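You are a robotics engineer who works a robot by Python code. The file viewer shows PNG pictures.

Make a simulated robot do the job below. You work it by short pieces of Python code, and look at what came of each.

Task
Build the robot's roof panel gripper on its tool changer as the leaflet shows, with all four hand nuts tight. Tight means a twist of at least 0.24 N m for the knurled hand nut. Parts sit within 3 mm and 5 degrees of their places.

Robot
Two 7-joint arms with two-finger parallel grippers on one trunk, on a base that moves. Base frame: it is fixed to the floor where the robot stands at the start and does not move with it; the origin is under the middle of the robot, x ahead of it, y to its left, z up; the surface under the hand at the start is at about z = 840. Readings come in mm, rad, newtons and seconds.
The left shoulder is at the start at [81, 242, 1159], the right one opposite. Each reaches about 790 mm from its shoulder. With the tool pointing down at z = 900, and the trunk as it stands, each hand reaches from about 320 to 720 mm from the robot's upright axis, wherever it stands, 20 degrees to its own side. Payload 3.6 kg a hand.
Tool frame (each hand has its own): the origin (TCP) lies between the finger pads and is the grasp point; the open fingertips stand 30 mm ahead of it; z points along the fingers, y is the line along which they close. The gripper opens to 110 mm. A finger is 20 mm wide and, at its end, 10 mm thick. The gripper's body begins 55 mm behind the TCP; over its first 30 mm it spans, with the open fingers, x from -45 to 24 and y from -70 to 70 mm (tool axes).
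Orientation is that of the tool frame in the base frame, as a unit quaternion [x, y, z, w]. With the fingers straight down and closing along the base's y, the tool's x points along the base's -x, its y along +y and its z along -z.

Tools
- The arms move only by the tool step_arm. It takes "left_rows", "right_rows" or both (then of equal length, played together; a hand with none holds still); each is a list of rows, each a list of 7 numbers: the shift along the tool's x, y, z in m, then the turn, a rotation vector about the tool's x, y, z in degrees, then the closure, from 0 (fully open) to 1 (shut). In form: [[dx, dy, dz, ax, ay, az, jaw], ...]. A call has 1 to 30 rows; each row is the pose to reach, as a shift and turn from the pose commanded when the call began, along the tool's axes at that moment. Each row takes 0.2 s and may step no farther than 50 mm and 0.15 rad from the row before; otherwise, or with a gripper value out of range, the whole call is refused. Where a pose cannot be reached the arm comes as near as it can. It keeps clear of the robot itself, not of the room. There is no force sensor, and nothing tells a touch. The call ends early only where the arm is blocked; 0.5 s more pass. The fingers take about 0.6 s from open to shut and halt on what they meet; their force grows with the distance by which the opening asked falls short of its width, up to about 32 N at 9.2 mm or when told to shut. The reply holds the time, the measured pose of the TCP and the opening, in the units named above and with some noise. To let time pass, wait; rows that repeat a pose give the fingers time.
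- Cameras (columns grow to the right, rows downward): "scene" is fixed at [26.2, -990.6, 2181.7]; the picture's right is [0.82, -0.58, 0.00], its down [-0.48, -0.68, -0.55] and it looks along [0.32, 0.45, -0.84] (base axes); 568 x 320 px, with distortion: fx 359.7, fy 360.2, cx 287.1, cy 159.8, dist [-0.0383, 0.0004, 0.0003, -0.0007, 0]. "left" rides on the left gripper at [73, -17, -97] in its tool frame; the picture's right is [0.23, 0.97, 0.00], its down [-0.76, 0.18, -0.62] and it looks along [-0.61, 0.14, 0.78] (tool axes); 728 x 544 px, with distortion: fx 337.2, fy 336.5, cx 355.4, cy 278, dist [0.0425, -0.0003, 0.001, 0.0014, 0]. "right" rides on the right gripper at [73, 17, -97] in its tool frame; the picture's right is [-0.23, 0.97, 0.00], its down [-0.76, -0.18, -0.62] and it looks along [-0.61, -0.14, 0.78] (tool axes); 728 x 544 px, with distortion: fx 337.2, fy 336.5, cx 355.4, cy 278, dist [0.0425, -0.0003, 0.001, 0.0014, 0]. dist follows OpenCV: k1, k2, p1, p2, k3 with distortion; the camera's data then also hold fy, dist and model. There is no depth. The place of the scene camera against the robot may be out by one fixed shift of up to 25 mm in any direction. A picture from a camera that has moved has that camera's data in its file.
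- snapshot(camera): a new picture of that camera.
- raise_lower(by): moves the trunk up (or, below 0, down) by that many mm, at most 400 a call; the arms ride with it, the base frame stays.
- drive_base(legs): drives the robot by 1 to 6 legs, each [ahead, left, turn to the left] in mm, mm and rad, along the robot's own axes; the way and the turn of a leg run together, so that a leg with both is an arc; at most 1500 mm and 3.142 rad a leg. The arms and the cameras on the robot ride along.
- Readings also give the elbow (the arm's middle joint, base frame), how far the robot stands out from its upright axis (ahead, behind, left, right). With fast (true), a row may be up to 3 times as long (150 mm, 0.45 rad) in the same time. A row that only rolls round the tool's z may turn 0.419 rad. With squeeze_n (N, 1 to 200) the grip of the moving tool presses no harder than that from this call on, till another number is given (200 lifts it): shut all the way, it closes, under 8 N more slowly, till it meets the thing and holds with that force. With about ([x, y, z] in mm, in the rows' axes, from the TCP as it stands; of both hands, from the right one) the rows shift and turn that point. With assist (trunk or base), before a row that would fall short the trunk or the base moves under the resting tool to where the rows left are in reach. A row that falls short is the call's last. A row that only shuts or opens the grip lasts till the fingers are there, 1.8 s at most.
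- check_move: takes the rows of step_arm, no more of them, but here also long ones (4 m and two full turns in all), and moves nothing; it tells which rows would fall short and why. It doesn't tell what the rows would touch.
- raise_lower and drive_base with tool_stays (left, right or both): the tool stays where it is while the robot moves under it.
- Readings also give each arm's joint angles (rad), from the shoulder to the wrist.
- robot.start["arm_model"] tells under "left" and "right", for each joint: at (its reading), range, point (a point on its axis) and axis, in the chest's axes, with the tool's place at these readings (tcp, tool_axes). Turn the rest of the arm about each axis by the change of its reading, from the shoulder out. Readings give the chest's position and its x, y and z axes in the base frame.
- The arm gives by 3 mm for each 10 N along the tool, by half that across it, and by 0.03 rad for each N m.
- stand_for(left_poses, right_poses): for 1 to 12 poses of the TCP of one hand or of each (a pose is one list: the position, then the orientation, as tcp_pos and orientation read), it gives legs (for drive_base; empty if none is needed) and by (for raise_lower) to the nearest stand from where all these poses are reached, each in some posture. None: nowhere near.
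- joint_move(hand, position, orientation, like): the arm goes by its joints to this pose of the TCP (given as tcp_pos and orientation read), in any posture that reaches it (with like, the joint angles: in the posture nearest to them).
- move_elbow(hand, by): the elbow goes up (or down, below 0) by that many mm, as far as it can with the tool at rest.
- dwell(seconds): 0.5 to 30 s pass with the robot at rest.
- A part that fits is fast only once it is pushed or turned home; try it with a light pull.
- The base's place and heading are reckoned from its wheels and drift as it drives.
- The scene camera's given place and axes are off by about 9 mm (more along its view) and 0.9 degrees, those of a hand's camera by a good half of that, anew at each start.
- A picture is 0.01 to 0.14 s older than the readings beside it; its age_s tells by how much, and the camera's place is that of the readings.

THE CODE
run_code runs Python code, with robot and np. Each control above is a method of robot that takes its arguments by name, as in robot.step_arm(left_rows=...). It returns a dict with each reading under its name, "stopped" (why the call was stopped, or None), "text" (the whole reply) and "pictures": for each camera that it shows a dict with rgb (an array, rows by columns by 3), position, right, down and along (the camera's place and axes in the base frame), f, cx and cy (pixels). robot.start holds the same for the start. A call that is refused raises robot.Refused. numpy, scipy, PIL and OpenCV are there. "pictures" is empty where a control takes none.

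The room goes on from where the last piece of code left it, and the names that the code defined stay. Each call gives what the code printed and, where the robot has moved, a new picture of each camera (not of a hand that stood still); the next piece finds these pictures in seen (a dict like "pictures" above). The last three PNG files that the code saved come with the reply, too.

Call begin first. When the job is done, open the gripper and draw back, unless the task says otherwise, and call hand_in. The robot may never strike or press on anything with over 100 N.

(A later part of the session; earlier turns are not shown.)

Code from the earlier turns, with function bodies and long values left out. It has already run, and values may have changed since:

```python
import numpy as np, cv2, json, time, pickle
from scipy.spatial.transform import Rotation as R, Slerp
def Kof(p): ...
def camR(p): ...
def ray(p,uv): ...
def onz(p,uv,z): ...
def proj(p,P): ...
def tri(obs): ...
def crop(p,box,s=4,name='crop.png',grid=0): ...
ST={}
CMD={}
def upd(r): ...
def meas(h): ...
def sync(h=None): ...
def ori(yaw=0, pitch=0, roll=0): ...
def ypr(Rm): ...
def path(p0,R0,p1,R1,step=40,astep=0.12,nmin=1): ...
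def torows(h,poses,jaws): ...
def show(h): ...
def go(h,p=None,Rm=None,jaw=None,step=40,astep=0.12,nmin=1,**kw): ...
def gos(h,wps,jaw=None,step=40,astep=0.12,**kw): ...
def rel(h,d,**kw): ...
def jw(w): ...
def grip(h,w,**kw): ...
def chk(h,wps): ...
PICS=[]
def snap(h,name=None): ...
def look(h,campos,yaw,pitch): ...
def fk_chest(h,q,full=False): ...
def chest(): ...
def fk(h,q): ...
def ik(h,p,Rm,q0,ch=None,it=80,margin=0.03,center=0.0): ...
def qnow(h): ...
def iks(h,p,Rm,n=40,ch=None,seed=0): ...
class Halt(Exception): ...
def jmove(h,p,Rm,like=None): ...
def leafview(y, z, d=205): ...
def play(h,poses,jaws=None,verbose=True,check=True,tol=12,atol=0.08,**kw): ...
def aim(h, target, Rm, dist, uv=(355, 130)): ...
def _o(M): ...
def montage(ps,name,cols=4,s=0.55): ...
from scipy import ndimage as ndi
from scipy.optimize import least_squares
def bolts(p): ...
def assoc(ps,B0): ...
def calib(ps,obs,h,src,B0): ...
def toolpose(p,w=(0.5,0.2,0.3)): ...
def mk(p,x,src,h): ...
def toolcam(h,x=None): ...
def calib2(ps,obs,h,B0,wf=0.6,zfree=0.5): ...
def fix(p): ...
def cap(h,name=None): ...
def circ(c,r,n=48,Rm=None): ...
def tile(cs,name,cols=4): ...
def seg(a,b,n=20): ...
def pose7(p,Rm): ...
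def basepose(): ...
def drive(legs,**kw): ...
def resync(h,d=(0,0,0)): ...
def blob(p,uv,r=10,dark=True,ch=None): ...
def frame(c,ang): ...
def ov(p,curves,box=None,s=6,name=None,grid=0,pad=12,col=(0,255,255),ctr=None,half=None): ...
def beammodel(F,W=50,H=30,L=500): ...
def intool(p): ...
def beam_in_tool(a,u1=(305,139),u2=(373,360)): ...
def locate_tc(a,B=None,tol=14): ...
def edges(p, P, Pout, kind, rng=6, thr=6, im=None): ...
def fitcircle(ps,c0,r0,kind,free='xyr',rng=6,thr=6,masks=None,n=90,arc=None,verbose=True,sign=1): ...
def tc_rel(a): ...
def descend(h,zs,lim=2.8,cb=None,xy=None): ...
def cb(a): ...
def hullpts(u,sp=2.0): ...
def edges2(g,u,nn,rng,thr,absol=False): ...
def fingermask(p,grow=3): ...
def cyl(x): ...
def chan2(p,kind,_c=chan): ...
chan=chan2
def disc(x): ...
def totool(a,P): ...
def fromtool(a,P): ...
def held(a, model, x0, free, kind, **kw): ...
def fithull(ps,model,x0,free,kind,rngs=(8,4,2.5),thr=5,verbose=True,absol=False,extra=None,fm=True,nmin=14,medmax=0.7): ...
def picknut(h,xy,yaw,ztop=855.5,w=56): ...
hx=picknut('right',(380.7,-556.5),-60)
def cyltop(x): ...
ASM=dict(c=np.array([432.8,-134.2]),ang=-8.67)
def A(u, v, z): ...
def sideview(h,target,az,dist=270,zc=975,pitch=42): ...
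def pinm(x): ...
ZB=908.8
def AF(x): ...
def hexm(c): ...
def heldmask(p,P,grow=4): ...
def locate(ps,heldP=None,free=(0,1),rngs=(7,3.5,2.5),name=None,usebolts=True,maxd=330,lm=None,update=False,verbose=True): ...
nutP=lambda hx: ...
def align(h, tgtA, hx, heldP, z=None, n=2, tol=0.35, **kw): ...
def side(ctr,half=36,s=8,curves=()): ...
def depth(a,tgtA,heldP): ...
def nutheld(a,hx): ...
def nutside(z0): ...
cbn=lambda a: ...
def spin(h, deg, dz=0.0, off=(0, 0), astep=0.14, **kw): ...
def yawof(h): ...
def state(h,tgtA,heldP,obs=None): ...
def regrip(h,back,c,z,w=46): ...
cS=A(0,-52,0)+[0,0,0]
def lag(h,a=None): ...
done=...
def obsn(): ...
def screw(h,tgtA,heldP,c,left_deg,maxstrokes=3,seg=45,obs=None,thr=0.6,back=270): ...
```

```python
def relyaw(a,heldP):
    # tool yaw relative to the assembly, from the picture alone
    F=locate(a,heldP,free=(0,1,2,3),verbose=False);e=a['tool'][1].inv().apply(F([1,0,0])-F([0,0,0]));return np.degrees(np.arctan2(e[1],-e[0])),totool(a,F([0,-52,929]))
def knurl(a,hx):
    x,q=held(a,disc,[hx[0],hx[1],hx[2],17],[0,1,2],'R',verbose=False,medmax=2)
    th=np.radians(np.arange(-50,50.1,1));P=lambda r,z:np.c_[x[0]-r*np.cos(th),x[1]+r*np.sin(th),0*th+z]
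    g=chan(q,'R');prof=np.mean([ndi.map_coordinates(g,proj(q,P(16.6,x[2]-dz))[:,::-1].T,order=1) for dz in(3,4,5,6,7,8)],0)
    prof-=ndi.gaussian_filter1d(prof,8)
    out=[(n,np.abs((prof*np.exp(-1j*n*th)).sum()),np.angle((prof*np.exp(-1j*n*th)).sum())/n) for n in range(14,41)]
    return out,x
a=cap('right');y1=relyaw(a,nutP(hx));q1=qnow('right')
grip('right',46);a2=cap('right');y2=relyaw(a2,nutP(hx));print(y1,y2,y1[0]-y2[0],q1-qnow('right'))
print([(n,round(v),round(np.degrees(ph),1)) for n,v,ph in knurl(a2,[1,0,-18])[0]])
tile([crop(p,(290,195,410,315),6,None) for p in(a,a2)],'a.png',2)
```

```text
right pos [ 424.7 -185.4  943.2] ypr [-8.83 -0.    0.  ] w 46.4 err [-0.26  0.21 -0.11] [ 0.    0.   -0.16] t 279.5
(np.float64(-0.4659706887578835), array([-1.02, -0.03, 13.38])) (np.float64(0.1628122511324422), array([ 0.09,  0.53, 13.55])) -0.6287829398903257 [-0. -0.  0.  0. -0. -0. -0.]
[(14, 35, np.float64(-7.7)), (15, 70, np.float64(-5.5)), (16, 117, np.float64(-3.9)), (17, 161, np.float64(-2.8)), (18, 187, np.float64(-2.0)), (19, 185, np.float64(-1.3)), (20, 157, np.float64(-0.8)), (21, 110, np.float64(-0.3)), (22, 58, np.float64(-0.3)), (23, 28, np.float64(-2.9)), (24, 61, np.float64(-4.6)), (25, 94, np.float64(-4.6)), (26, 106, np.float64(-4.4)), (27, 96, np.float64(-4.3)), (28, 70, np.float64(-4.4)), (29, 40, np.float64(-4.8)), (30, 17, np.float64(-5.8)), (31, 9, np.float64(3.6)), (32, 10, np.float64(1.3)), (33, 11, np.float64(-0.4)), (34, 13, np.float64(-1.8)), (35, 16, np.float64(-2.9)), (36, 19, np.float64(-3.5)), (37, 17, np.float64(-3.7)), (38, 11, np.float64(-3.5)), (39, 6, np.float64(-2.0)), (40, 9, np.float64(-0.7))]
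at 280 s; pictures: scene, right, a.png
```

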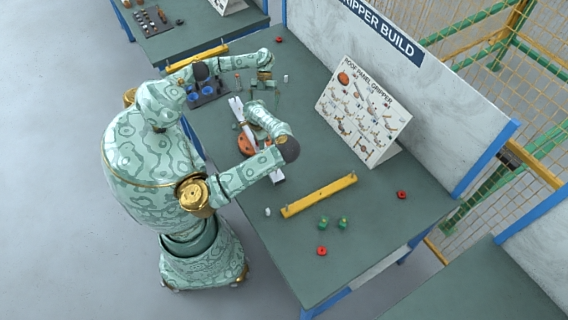

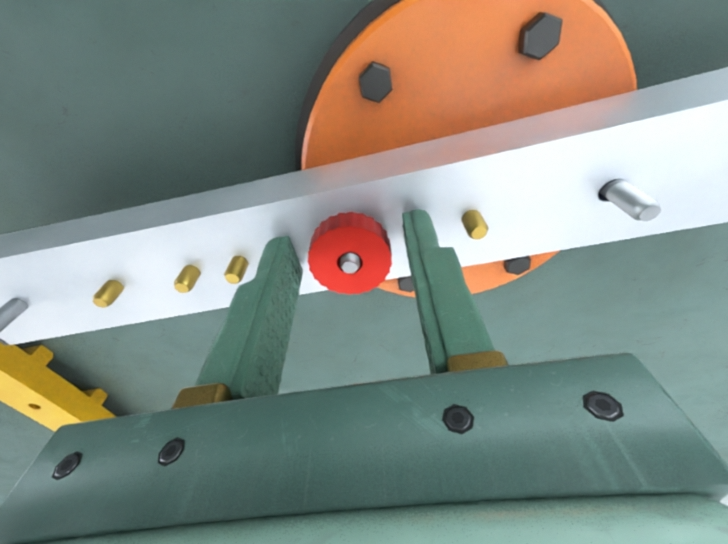

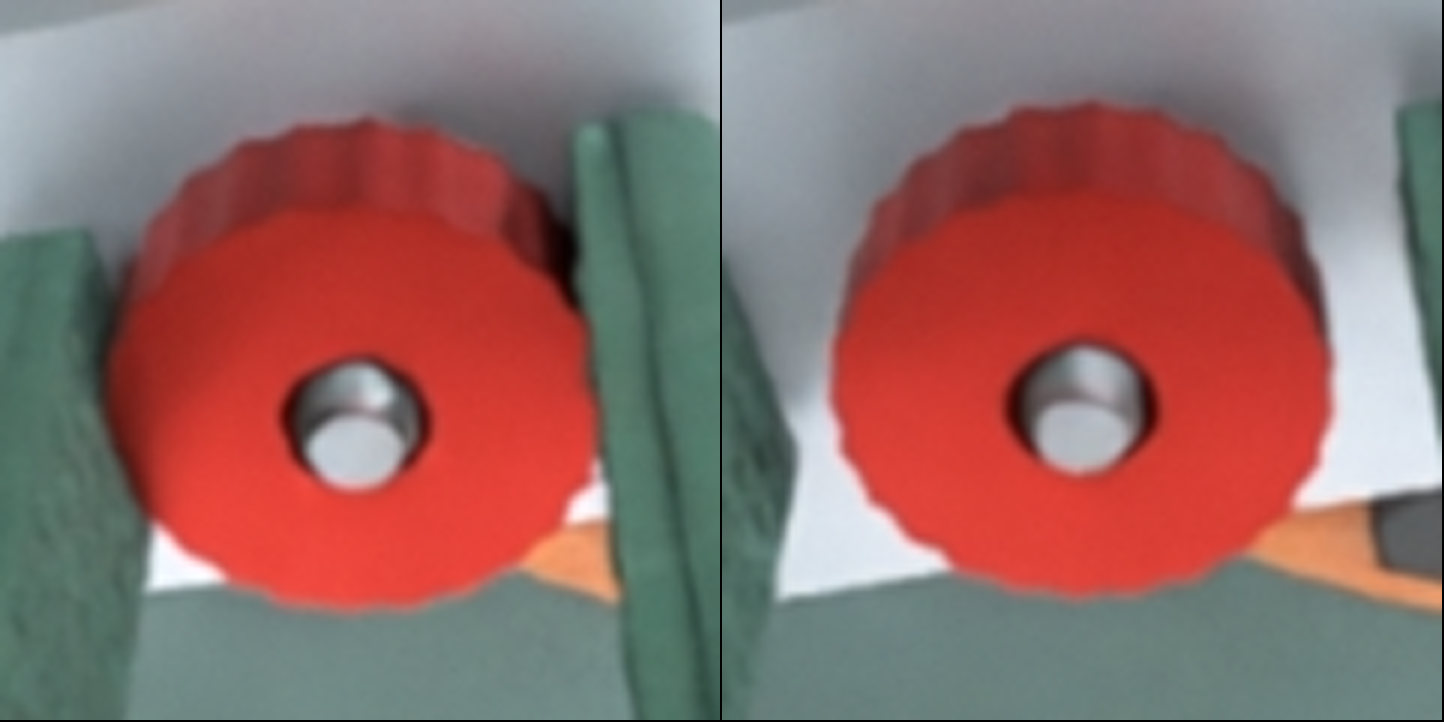

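```python
def finaltwist(h,heldP,steps=(1,1,2,4,6,8),tgt=None):
    # starts released around the nut; ends released at the same pose
    P0=CMD[h];a0=cap(h);y0=relyaw(a0,heldP)[0];tot=0;out=[]
    grip(h,0,verbose=False)
    for s_ in steps:
        spin(h,s_,verbose=False,astep=0.05);tot+=s_;a=cap(h);out.append((tot,relyaw(a,heldP)[0],ST[h+'_gripper_width']))
    grip(h,46,verbose=False);y1=relyaw(cap(h),heldP)[0]
    spin(h,-tot,verbose=False);a1=cap(h)
    wrap=lambda v:(v+180)%360-180
    print('free turn seen',wrap(y1-y0).round(2),'of',tot)
    print([(t,round(float(t-wrap(y-y0)),2),w) for t,y,w in out]);sp=wrap(y1-out[-1][1]);print('spring-back %.2f deg = %.2f Nm'%(sp,np.radians(sp)/0.03))
    return a0,a1
a0,a1=finaltwist('right',nutP([0,0,-17]))
tile([crop(p,(290,195,410,315),6,None) for p in(a0,a1)],'a.png',2)
```

```text
free turn seen 21.86 of 22
[(1, 0.65, 32.8), (2, 1.13, 32.8), (4, 0.93, 32.7), (8, 0.64, 32.8), (14, 0.45, 32.7), (22, 0.75, 32.2)]
spring-back 0.61 deg = 0.36 Nm
at 286 s; pictures: scene, a.png
```

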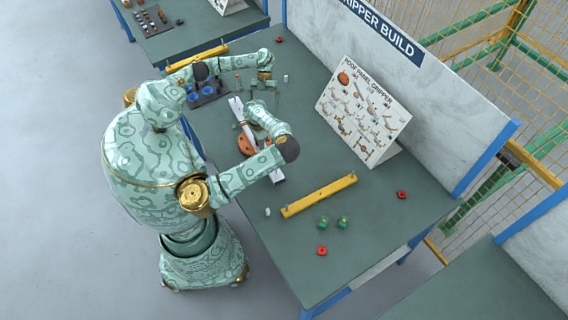

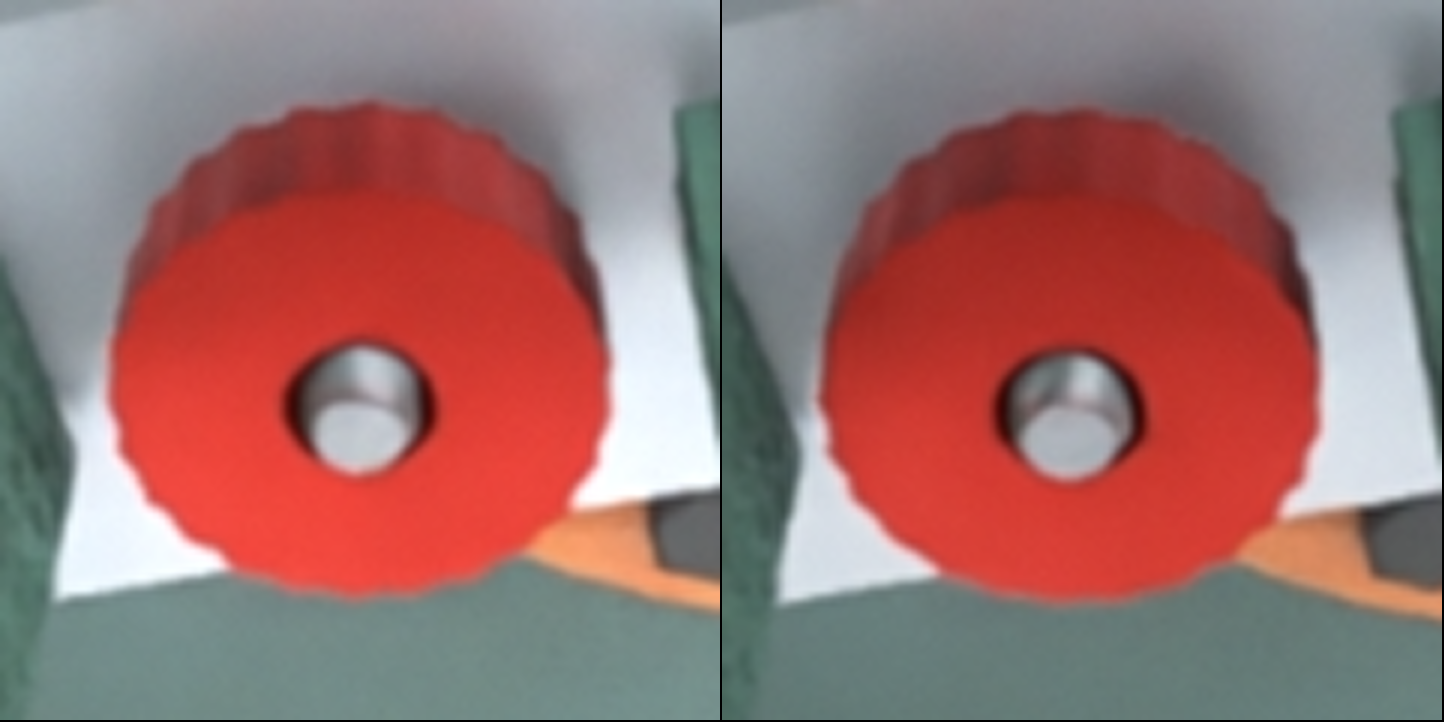

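```python
rel('right',[0,0,70],step=25)
gos('left',[(CMD['left'][0]+[10,20,90],None),([480,200,1100],ori(-60,0))])
go('right',[367,-699,1010],ori(-20))
hx=picknut('right',(367,-699),-20)
```

```text
right pos [ 426.4 -187.4 1013. ] ypr [-8.72 -0.11 -0.01] w 46.3 err [ 1.44 -1.79 -0.31] [ 0.01  0.11 -0.05] t 287.3
!!! NOT MOVED: left hand would fall short: row 3, 4 (row 3: joint 5 at its end (1 is at the shoulder); short by 19.0 mm and 0.0 rad; another posture of the arm reaches the last pose; with assist the robot looks for a place from which the rows are in reach)
Traceback (most recent call last):
  File "code59", line 3, in <module>
    gos('left',[(CMD['left'][0]+[10,20,90],None),([480,200,1100],ori(-60,0))])
    ~~~^^^^^^^^^^^^^^^^^^^^^^^^^^^^^^^^^^^^^^^^^^^^^^^^^^^^^^^^^^^^^^^^^^^^^^^
Halt
at 287 s; pictures: scene, right
```

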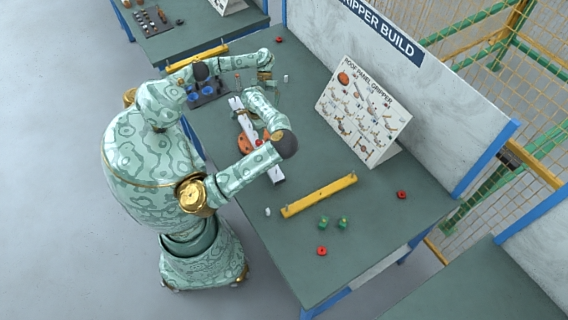

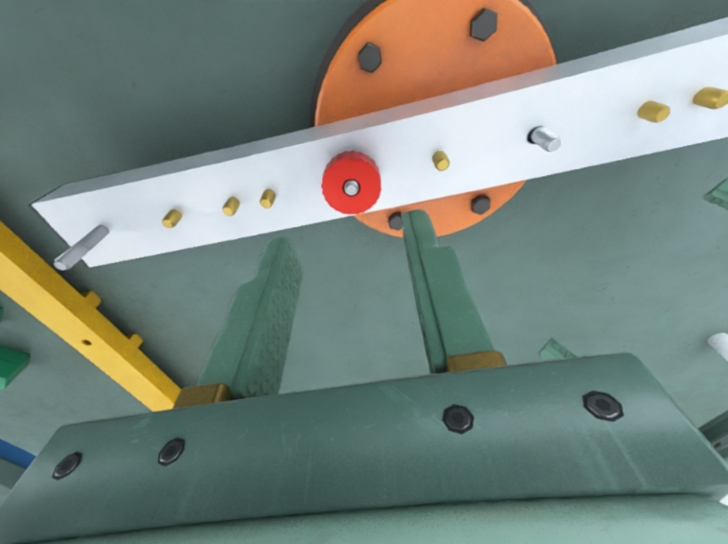

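```python
gos('left',[(CMD['left'][0]+[5,15,45],None),([540,60,1040],ori(-110,20)),([480,220,1080],ori(-50,0))]);print(qnow('left'))
go('right',[367,-699,1010],ori(-20))
hx=picknut('right',(367,-699),-20)
```

```text
left pos [ 479.1  221.2 1079.8] ypr [-50.05   0.05  -0.1 ] w 109.9 err [-0.9  1.2 -0.2] [-0.1   0.05 -0.05] t 291.5
[ 2.    1.14 -1.59  1.68  2.5  -2.22  0.47]
right pos [ 365.  -699.5 1008.8] ypr [-20.15  -0.02   0.11] w 46.3 err [-2.  -0.5 -1.2] [ 0.11 -0.02 -0.15] t 294.7
fit [ 366.53 -697.88  856.67   17.  ] n [105] med 0.16
fit [ 367.03 -698.22  855.5    17.  ] n [104] med 0.25
in tool [-0.49  0.35 50.94]
right pos [ 366.4 -699.4  873.9] ypr [-20.15  -0.     0.  ] w 56.1 err [-1.08 -0.28 -0.6 ] [ 0.    0.   -0.15] t 297.3
fit [ 366.88 -698.27  856.68   17.  ] n [120] med 0.21
in tool [ 0.14  1.15 17.52]
right pos [ 366.5 -698.9  873.7] ypr [-19.92  -0.09  -0.13] w 33.1 err [-0.98  0.22 -0.8 ] [-0.09  0.13  0.08] t 298.4
right pos [ 367.3 -697.9  914.6] ypr [-20.15  -0.11  -0.02] w 33.1 err [-0.18  1.22  0.1 ] [ 0.02  0.11 -0.15] t 299.3
fit [ -0.22   0.13 -17.03  17.  ] n [75] med 0.26
at 299 s; pictures: scene, right, left, a.png
```

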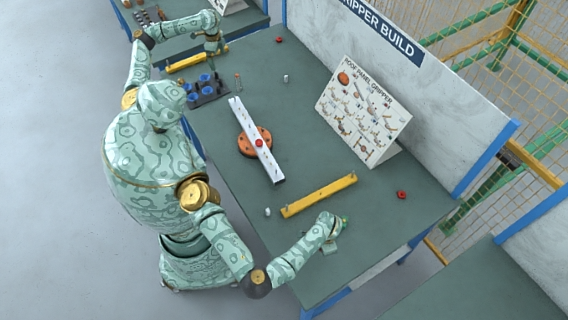

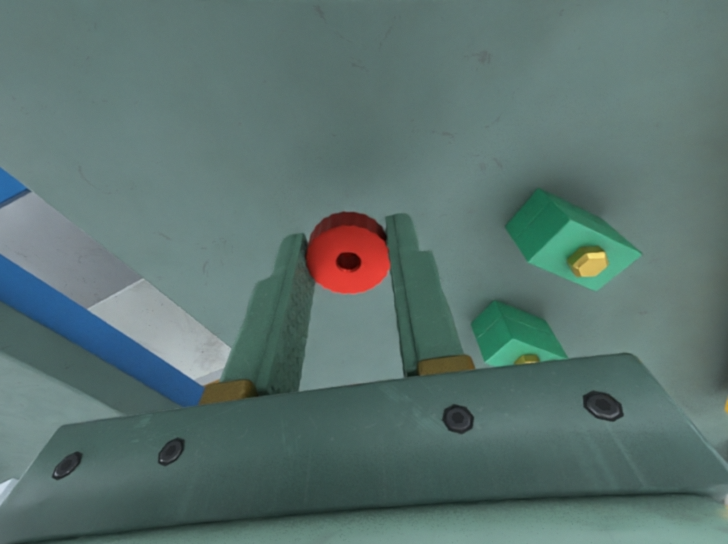

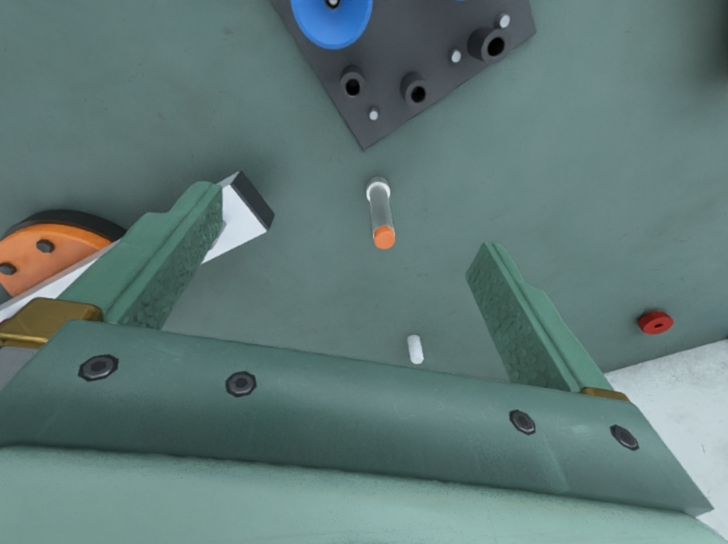

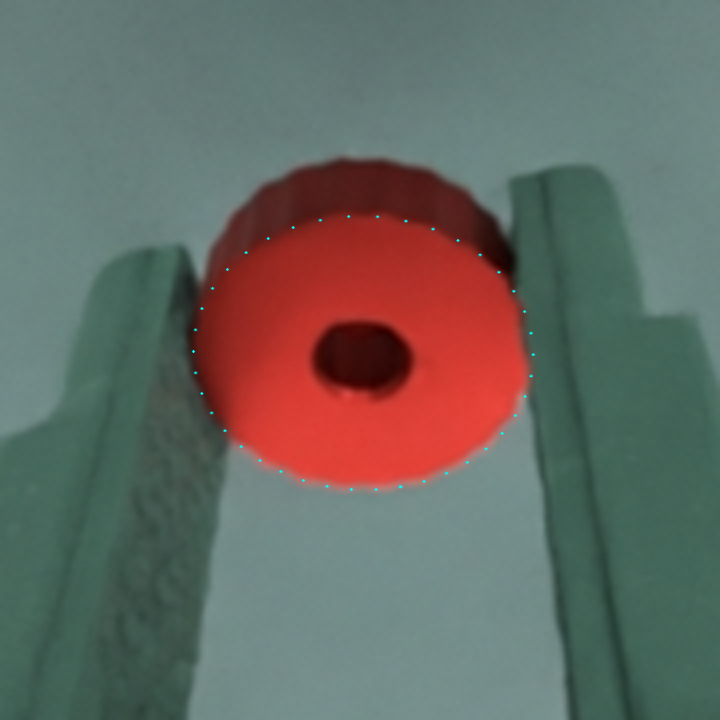

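```python
go('right',[367,-699,1010])
gos('right',[(A(0,-30,1010),ori(90)),(A(0,52,985),ori(261.33))],astep=0.14);print(qnow('right'))
tg=[0,52,929]
a,e=align('right',tg,hx,nutP(hx),z=967)
cbn=lambda a:depth(a,tg,nutP(hx))
descend('right',[963,960,956,952,949,947,945.5],lim=2.2,cb=cbn)
```

```text
right pos [ 365.9 -698.9 1009. ] ypr [-20.04   0.02  -0.11] w 33.1 err [-1.1  0.1 -1. ] [-0.11  0.02 -0.04] t 300.3
right pos [440.5 -83.9 983.2] ypr [-98.51  -0.26   0.22] w 33.1 err [-0.14 -1.11 -1.8 ] [ 0.22 -0.26  0.16] t 308.2
[ 1.47 -0.1  -1.22  1.44  2.16 -2.42 -2.2 ]
locate [ 433.63 -134.53    0.     -8.67] d [ 0.83 -0.33] [('pin', 104.4), ('pin', 128.4)] bolts 1 med 0.53
  target in tool [-0.02  1.84 54.79] offset [-0.24  1.71]
  target in tool [-0.04  0.37 37.26] offset [-0.26  0.24]
  target in tool [-0.15  0.37 37.32] offset [-0.37  0.23]
z 963.0 lag [-1.78  0.08 -1.57] [ 0.17 -0.11 -0.02] w 33.1 [ 1.08 -0.6  33.5 ]
z 960.0 lag [-1.93  1.09 -0.04] [-0.15  0.34 -0.09] w 33.1 [ 0.11  0.07 31.51]
z 956.0 lag [-2.24  1.35 -0.99] [-0.05  0.24 -0.02] w 33.1 [ 0.37  0.06 26.3 ]
z 952.0 lag [-1.59  0.43 -0.33] [-0.09  0.27 -0.1 ] w 33.1 [ 0.79  0.21 22.56]
z 949.0 lag [-1.59  0.28  0.42] [-0.1   0.25 -0.04] w 33.1 [ 0.4   0.41 19.84]
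z 947.0 lag [-2.04  1.46  1.21] [-0.14  0.19  0.14] w 33.1 [ 0.35  0.84 18.25]
z 945.5 lag [-2.04  1.45  2.63] [-0.07  0.15  0.14] w 33.1 [ 0.34  0.84 18.28]
resting
at 313 s; pictures: scene, right
```

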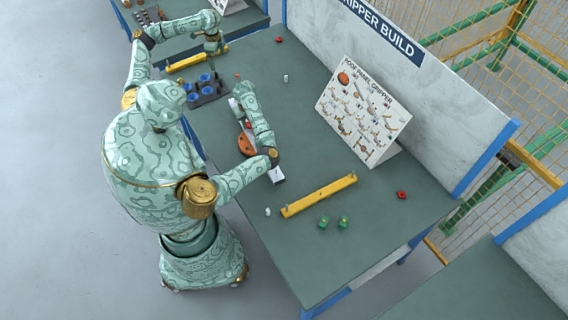

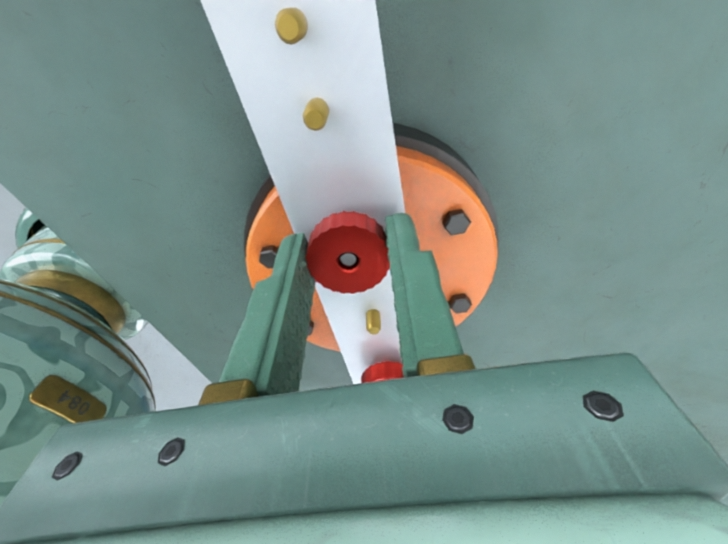

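```python
cS=A(0,52,0)+[0.5,-0.3,0]
go('right',[cS[0]+0.5,cS[1],946.3],verbose=False)
spin('right',270,-0.95);state('right',tg,nutP(hx));print(qnow('right'))
for k in range(4):
    regrip('right',270,cS,948.3-0.95*k)
    spin('right',270,-0.95,verbose=False);state('right',tg,nutP([0,0,-19]));print('   nut',held(cap('right'),disc,[0,0,-19,17],[0,1,2],'R',verbose=False,medmax=2)[0])
```

```text
right pos [441.6 -82.  945.9] ypr [-8.83  0.24 -0.1 ] w 33.1 err [-0.04  1.09  0.55] [-0.13 -0.22 -0.16] t 321.0
  yaw -9 z 945.3 stud [ 0.17 -0.54 17.82] yawlag img 0.18 read -0.17 lag [-0.23  0.25  0.66] w 33.1 
[ 1.97 -0.11 -1.94  1.42  2.29 -1.45  2.01]
  yaw -9 z 947.3 stud [ 0.04 -0.46 18.25] yawlag img 0.37 read -0.14 lag [ 0.1   0.55 -0.38] w 32.9 
   nut [  1.18  -0.01 -19.93  17.  ]
  yaw -9 z 946.4 stud [ 0.15 -0.53 16.3 ] yawlag img 0.13 read -0.15 lag [-0.37 -0.02 -1.72] w 32.7 
   nut [  1.18   0.15 -19.02  17.  ]
  yaw -9 z 945.4 stud [ 0.09 -0.5  15.46] yawlag img 0.44 read 0.16 lag [-0.28  0.12 -1.46] w 32.9 
   nut [  0.25   0.06 -17.9   17.  ]
  yaw -9 z 944.5 stud [ 0.47 -0.58 15.57] yawlag img 0.08 read -0.15 lag [ 0.05 -0.2  -0.91] w 32.9 
   nut [  1.11   0.02 -20.29  17.  ]
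at 372 s; pictures: scene, right
```

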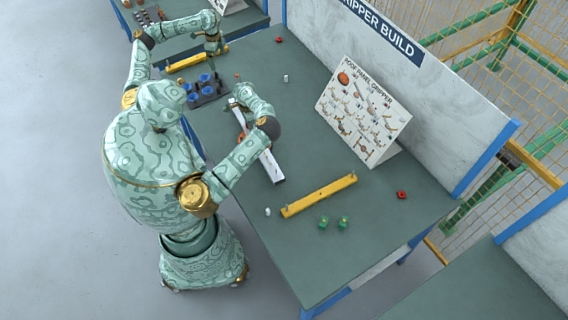

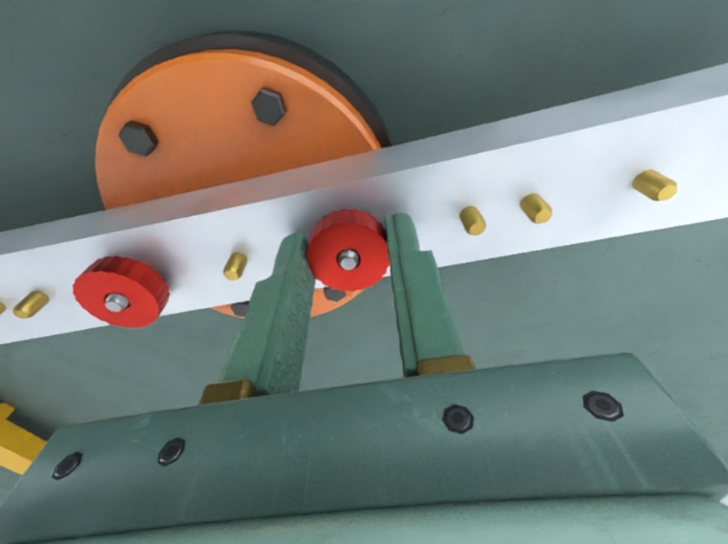

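```python
regrip('right',270,cS,944.5)
for k in range(5):
    spin('right',50,-0.12,verbose=False);state('right',tg,nutP([0,0,-19]))
grip('right',46)
a0,a1=finaltwist('right',nutP([0,0,-18]))
tile([crop(p,(290,195,410,315),6,None) for p in(a0,a1)],'a.png',2)
```

```text
yaw -149 z 944.4 stud [ 0.07  0.75 15.49] yawlag img 0.35 read -0.06 lag [-0.67  1.21 -1.1 ] w 33.1 
  yaw 161 z 944.3 stud [ 1.1   0.75 14.31] yawlag img 0.56 read 0.24 lag [-0.48  0.79 -0.39] w 33.1 
  yaw 111 z 944.1 stud [ 1.15  0.24 14.25] yawlag img 0.47 read 0.40 lag [ 0.51  0.69 -0.67] w 32.0 
  yaw 61 z 944.0 stud [ 1.4  -0.47 12.97] yawlag img 1.29 read 0.71 lag [-0.18  0.77 -1.35] w 32.2 
  yaw 11 z 943.9 stud [ 0.17 -0.44 14.41] yawlag img 0.76 read 0.17 lag [ 0.2   0.93 -0.08] w 33.0 
right pos [442.6 -83.7 942.6] ypr [11.36 -0.14 -0.22] w 46.7 err [ 1.46 -0.61 -1.3 ] [-0.24  0.09  0.03] t 387.8
free turn seen 22.43 of 22
[(1, 0.21, 32.9), (2, 0.23, 32.4), (4, 0.02, 32.4), (8, 0.6, 32.0), (14, 1.12, 32.1), (22, 0.22, 32.8)]
spring-back 0.65 deg = 0.38 Nm
at 394 s; pictures: scene, right, a.png
```

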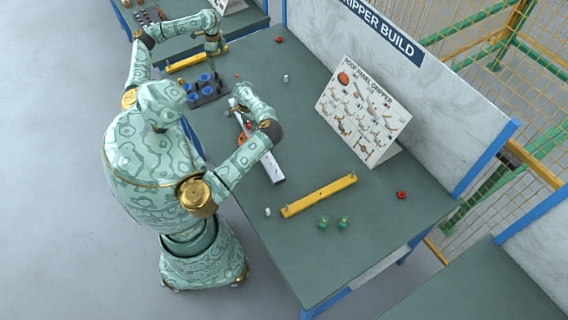

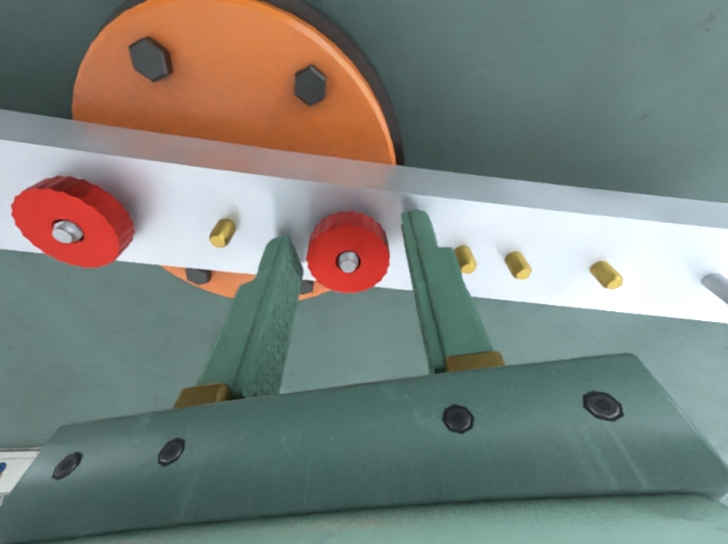

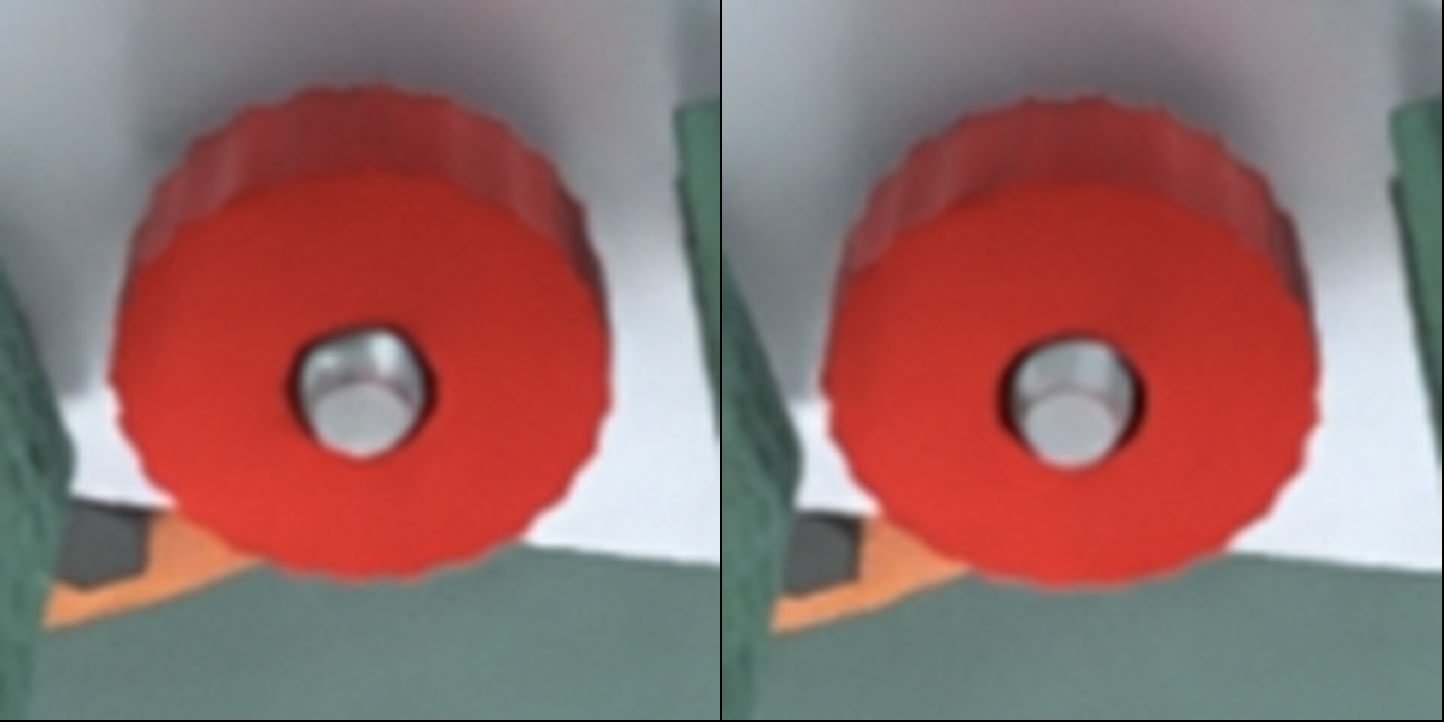

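```python
rel('right',[0,0,70],step=25)
EV=[];YV=[]
go('right',A(0,-221,1030),ori(-8.67),jaw=0);EV.append(cap('right','s0.png'))
for p,Rm in(([500,-511,1000],ori(-5)),([500,-440,990],ori(-5,0,-25)),([400,-520,1000],ori(-5,10,0))):
    go('right',p,Rm);YV.append(cap('right','s%d.png'%(len(YV)%2+1)) if len(YV)<2 else cap('right'))
```

```text
right pos [ 440.2  -82.8 1014.5] ypr [11.36 -0.01 -0.11] w 45.7 err [-0.94  0.29  0.6 ] [-0.11 -0.01  0.03] t 395.4
right pos [ 397.1 -353.2 1030.6] ypr [-8.6   0.1   0.24] w 110.1 err [-2.39 -0.53  0.6 ] [ 0.22 -0.13  0.07] t 397.2
right pos [ 499.6 -509.6 1002. ] ypr [-5.04 -0.    0.  ] w 110.1 err [-0.4  1.4  2. ] [ 0.    0.   -0.04] t 398.7
right pos [ 500.2 -439.7  990.3] ypr [ -5.23   0.24 -25.31] w 110.1 err [0.2 0.3 0.3] [-0.33 -0.21 -0.23] t 400.0
right pos [ 400.4 -518.6  998.4] ypr [-5.07 10.22  0.11] w 110.1 err [ 0.4  1.4 -1.6] [ 0.09 -0.23 -0.05] t 401.3
at 401 s; pictures: scene, right, s0.png, s1.png, s2.png
```

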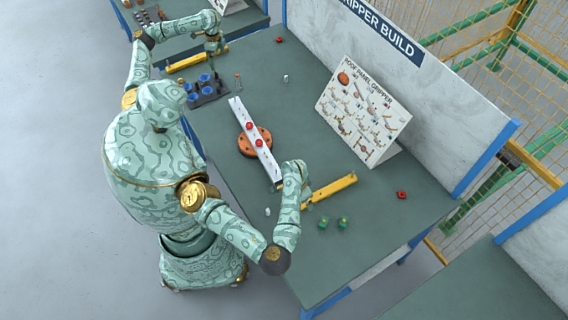

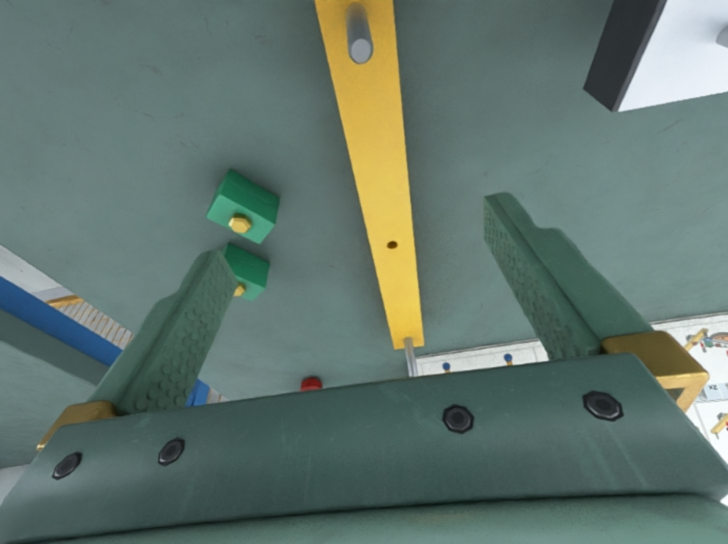

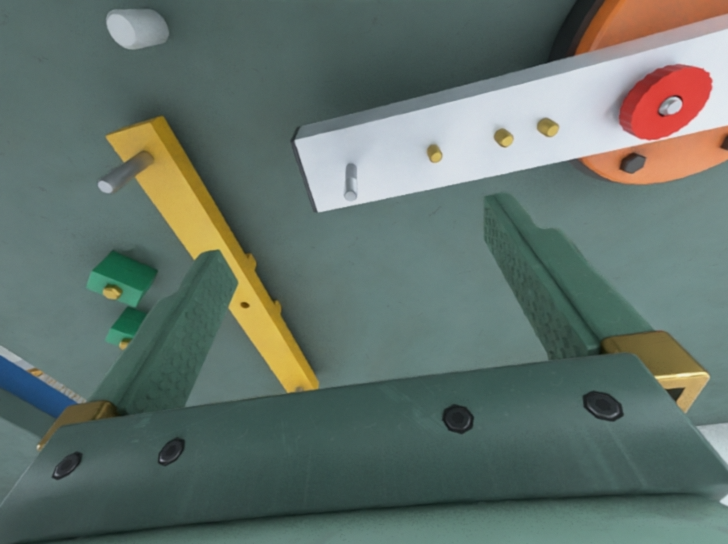

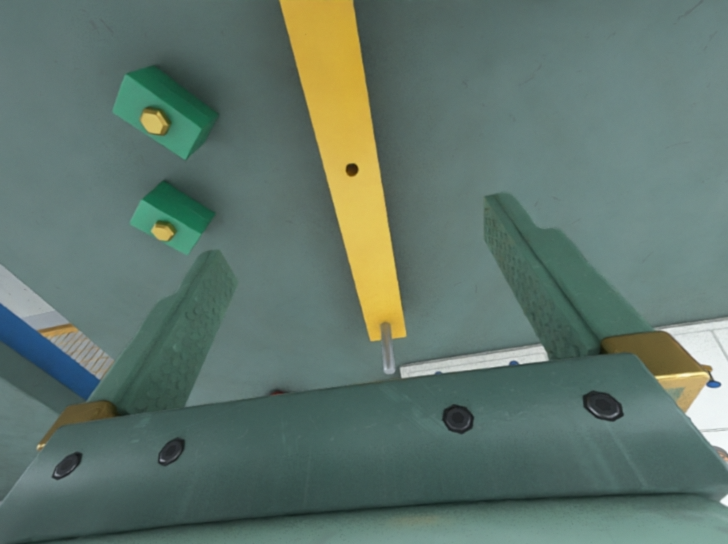

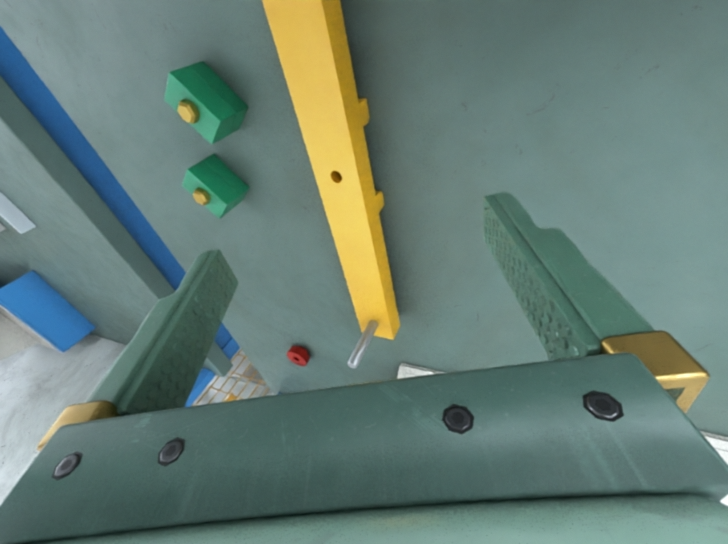

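```python
hc=tri([(YV[0],blob(YV[0],(351.5,169.5),11)),(YV[1],blob(YV[1],(336,177),10)),(YV[2],blob(YV[2],(392,244.5),9)),(EV[0],blob(EV[0],(244.5,304.5),7))]);print(hc)
def box(x): # cx,cy,ztop,ang,L,W,H
    F=frame(x[:3],x[3]);return F([[a*x[4]/2,b*x[5]/2,-c*x[6]] for a in(1,-1) for b in(1,-1) for c in(0,1)])
def boxd(x,n=25):
    F=frame(x[:3],x[3]);return F([[a*x[4]/2,b*x[5]/2,-c*x[6]] for a in np.linspace(-1,1,n) for b in(1,-1) for c in(0,1)])
print(onz(YV[0],[(283,10),(353,10),(370,341),(406,337)],hc[0][2]),onz(EV[0],[(106,135),(150,120)],hc[0][2]))
def armmodel(F,L=360,W=30,H=20,PV=160,PH=48,LG=(25.5,37.5),LH=12):
    cs=[seg(F([-L/2,s*W/2,z]),F([L/2,s*W/2,z]),90) for s in(1,-1) for z in(0,-H)]
    cs+=[seg(F([s*L/2,-W/2,0]),F([s*L/2,W/2,0]),10) for s in(1,-1)]
    cs+=[F(circ([0,0,0],4.5,16))]+[F(circ([s*PV,0,z],5,12)) for s in(1,-1) for z in(0,PH)]
    cs+=[seg(F([s*l,W/2,-H]),F([s*l,W/2,-H-LH]),6) for s in(1,-1) for l in LG]
    return cs
Fy=frame(hc[0],-5.0)
tile([ov(YV[0],armmodel(Fy),box=(260,0,440,390),s=2.8),ov(YV[1],armmodel(Fy),box=(250,0,430,390),s=2.8),ov(YV[2],armmodel(Fy),box=(290,0,470,390),s=2.8)],'a.png',3)
ov(EV[0],armmodel(Fy)+[circ(A(0,-221,z),4,12) for z in(ZB,950)],box=(80,100,400,400),s=4,name='b.png',grid=10);
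```

```text
(array([ 504.76, -512.06,  871.57]), [array([-1.1, -0.2]), array([-0.7,  0.6]), array([ 0.7, -0.5]), array([ 0.6, -0. ])])
[[ 417.02 -518.89  871.57]
 [ 427.81 -485.06  871.57]
 [ 677.38 -548.9   871.57]
 [ 682.36 -513.4   871.57]] [[ 329.23 -509.17  871.57]
 [ 332.1  -473.82  871.57]]
at 401 s; pictures: a.png, b.png
```

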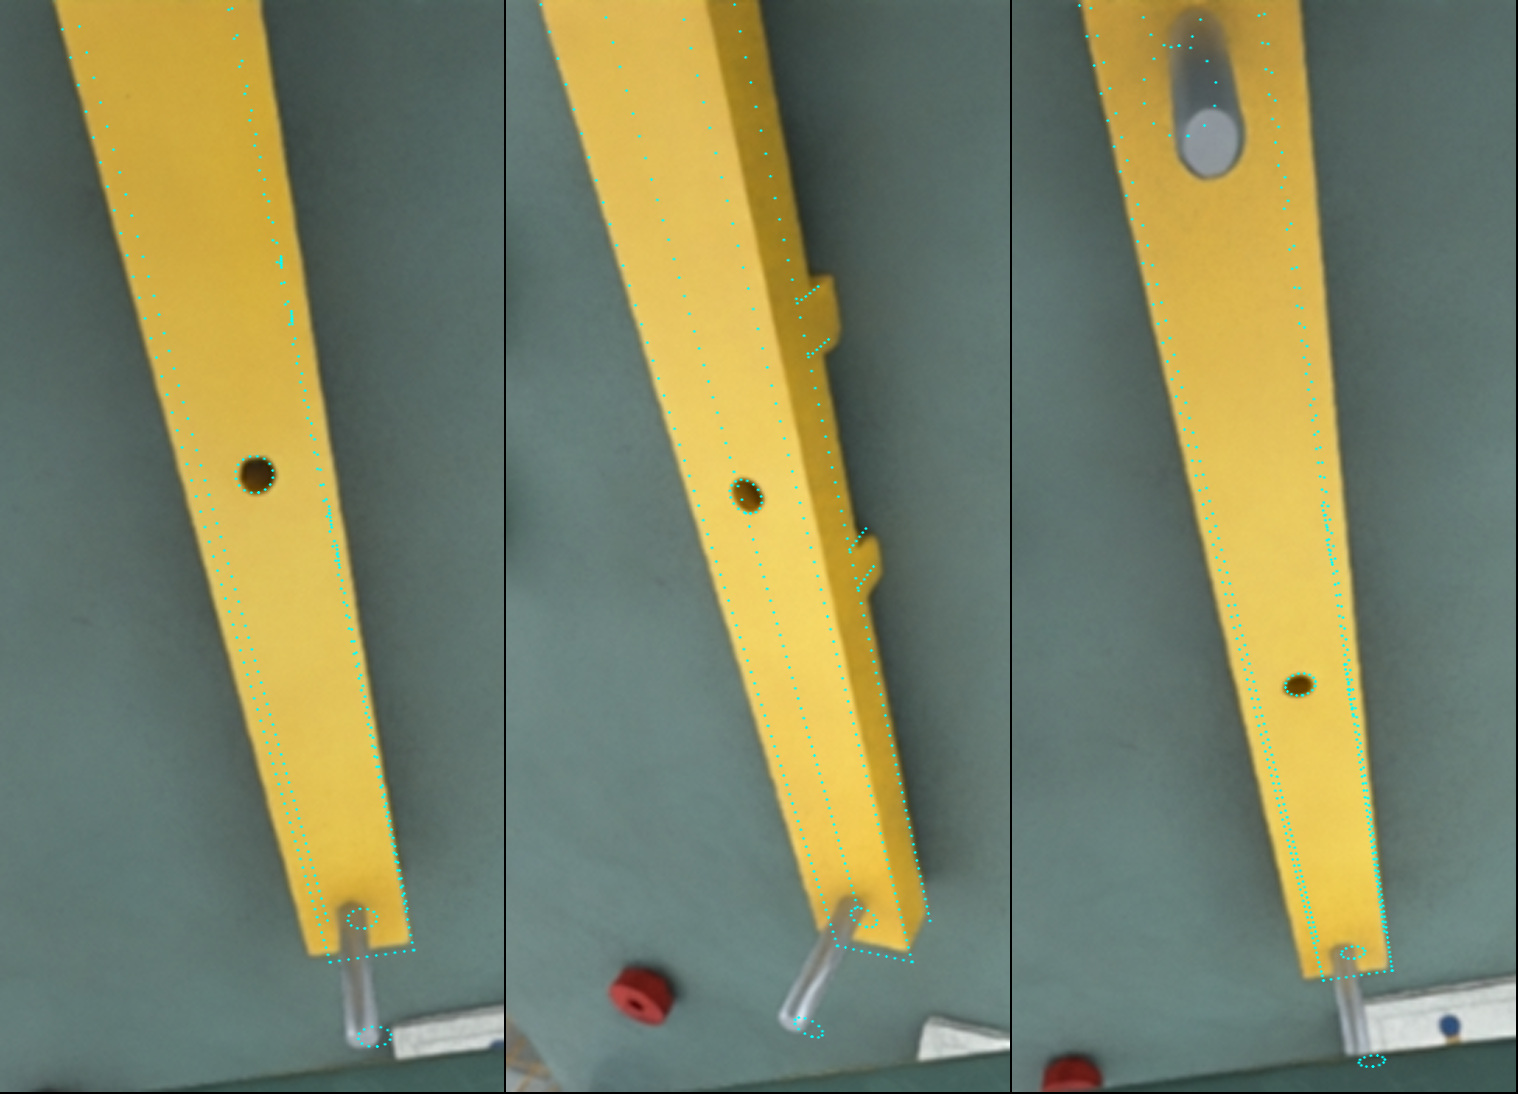

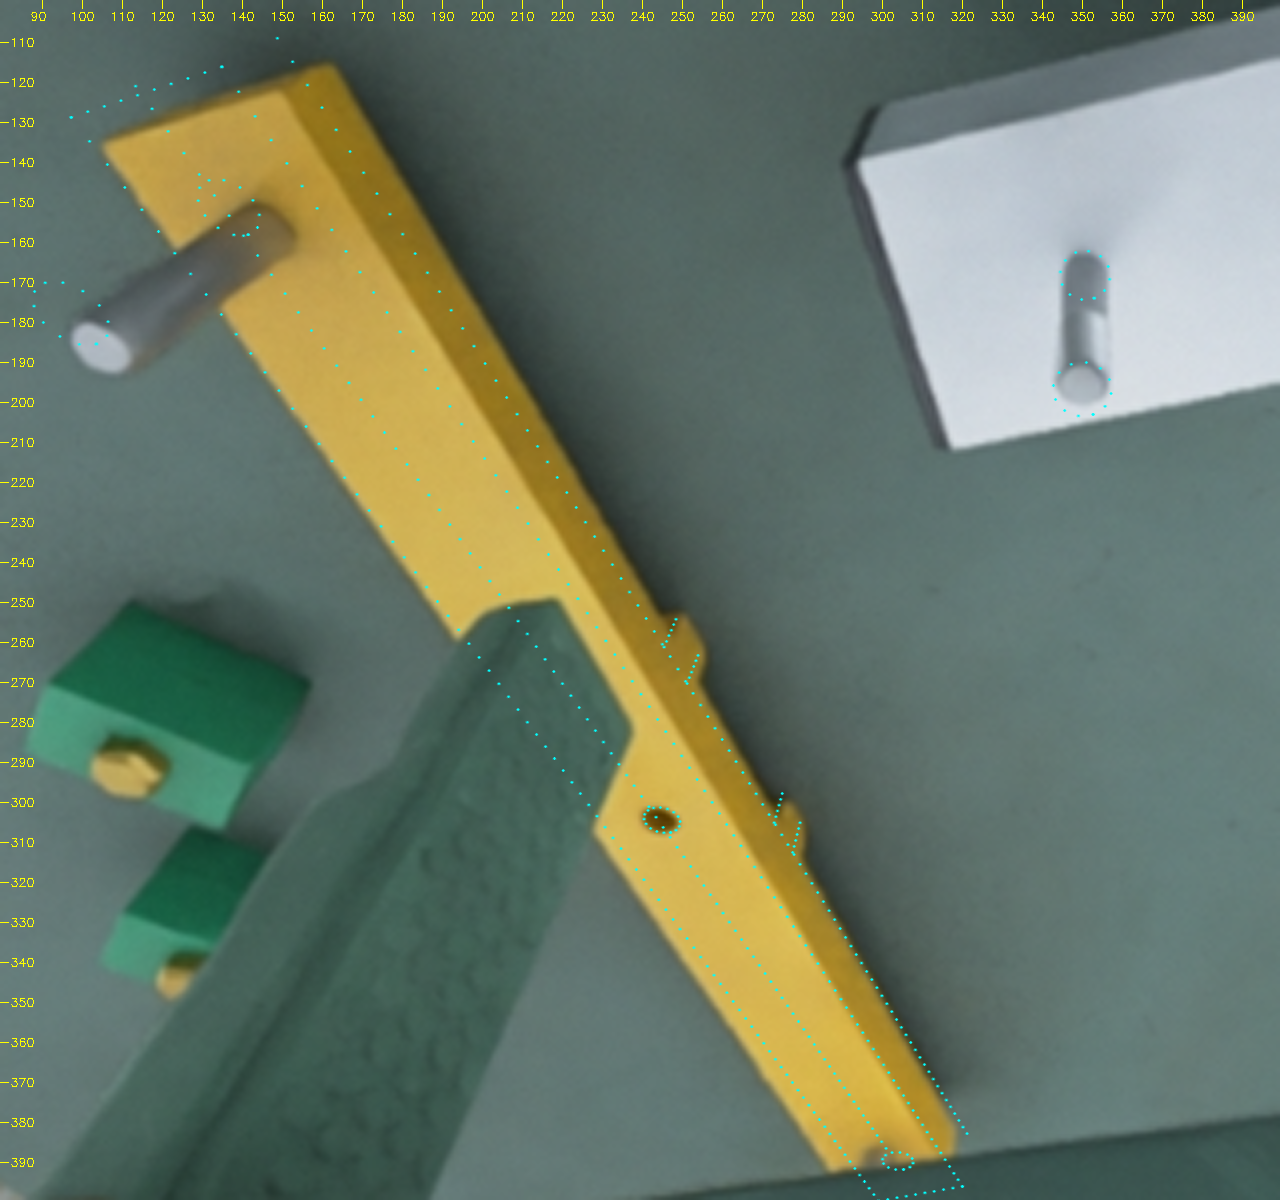

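```python
def fitwire(ps,wires,x0,free,rngs=(8,4,2.5),thr=6,heldP=None,verbose=True,nmin=20,maxd=420):
    # wires(x,p)-> list of (P, Pout, kind)
    x=np.array(x0,float);free=list(free);G=[{} for p in ps];MS=[fingermask(p)|heldmask(p,heldP) for p in ps]
    for rg in rngs:
        E=[]
        for i,(p,g,m) in enumerate(zip(ps,G,MS)):
            for j,(P,Po,kind) in enumerate(wires(x,p)):
                cc=(P-p['position'])@camR(p);v=(cc[:,2]>30)&(np.abs(cc[:,0])<1.1*cc[:,2])&(np.abs(cc[:,1])<0.9*cc[:,2])&(np.linalg.norm(cc,axis=1)<maxd)
                if v.sum()<3: continue
                if kind not in g:g[kind]=chan(p,kind)
                e,nn,ok,b=edges(p,P[v],Po[v],kind,rg,thr,im=g[kind]);ok&=~m[np.clip(e[:,1],0,543).astype(int),np.clip(e[:,0],0,727).astype(int)]
                if ok.any():E.append((i,j,np.where(v)[0][ok],e[ok],nn[ok]))
        if sum(len(e[2]) for e in E)<nmin: print('!!! WIRE FIT FAILED');raise Halt()
        def res(y):
            z=x.copy();z[free]=y;Ws=[wires(z,p) for p in ps]
            return np.concatenate([((np.atleast_2d(proj(ps[i],Ws[i][j][0][k]))-e)*nn).sum(1) for i,j,k,e,nn in E])
        s=least_squares(res,x[free],loss='soft_l1',f_scale=0.4);x[free]=s.x
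    if verbose: print('wire',x,'n',len(s.fun),'med',np.median(np.abs(s.fun)).round(2))
    return x
def armwires(x,p): # cx,cy,ztop,ang,L,W,H
    F=frame(x[:3],x[3]);L,W,H=x[4:7];c=R.from_euler('z',-x[3],degrees=True).apply(p['position']-x[:3]);out=[]
    for s in(1,-1):
        z=-H if s*c[1]>W/2 else 0
        xs=np.linspace(-L/2+5,L/2-5,110)
        if z: xs=np.r_[np.linspace(-L/2+5,-60,55),np.linspace(60,L/2-5,55)]
        P=np.c_[xs,0*xs+s*W/2,0*xs+z];out.append((F(P),F(P+[0,s,0]),'yellow'))
        z=-H if s*c[0]>L/2 else 0;ys=np.r_[np.linspace(-W/2+2,-8,6),np.linspace(8,W/2-2,6)]
        P=np.c_[0*ys+s*L/2,ys,0*ys+z];out.append((F(P),F(P+[s,0,0]),'yellow'))
    out.append((F(circ([0,0,0],4.5,24)),F(circ([0,0,0],4,24)),'R'))
    return out
Y1=fitwire(YV+EV,armwires,[*hc[0],-6.3,352,36,20],range(7))
Fy=frame(Y1[:3],Y1[3])
print(R.from_euler('z',-Y1[3],degrees=True).apply(tri([(EV[0],(104.7,186.3)),(YV[2],(360.7,50.5))])[0]-Y1[:3]))
am=lambda F:armmodel(F,Y1[4],Y1[5],Y1[6],156,48)
tile([ov(YV[0],am(Fy),box=(260,0,440,390),s=2.8),ov(YV[1],am(Fy),box=(250,0,430,390),s=2.8),ov(YV[2],am(Fy),box=(290,0,470,390),s=2.8)],'a.png',3)
```

```text
wire [ 505.53 -512.34  870.55   -6.17  350.18   36.22   19.17] n 766 med 0.42
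[-155.59    0.09   52.41]
at 401 s; pictures: a.png
```

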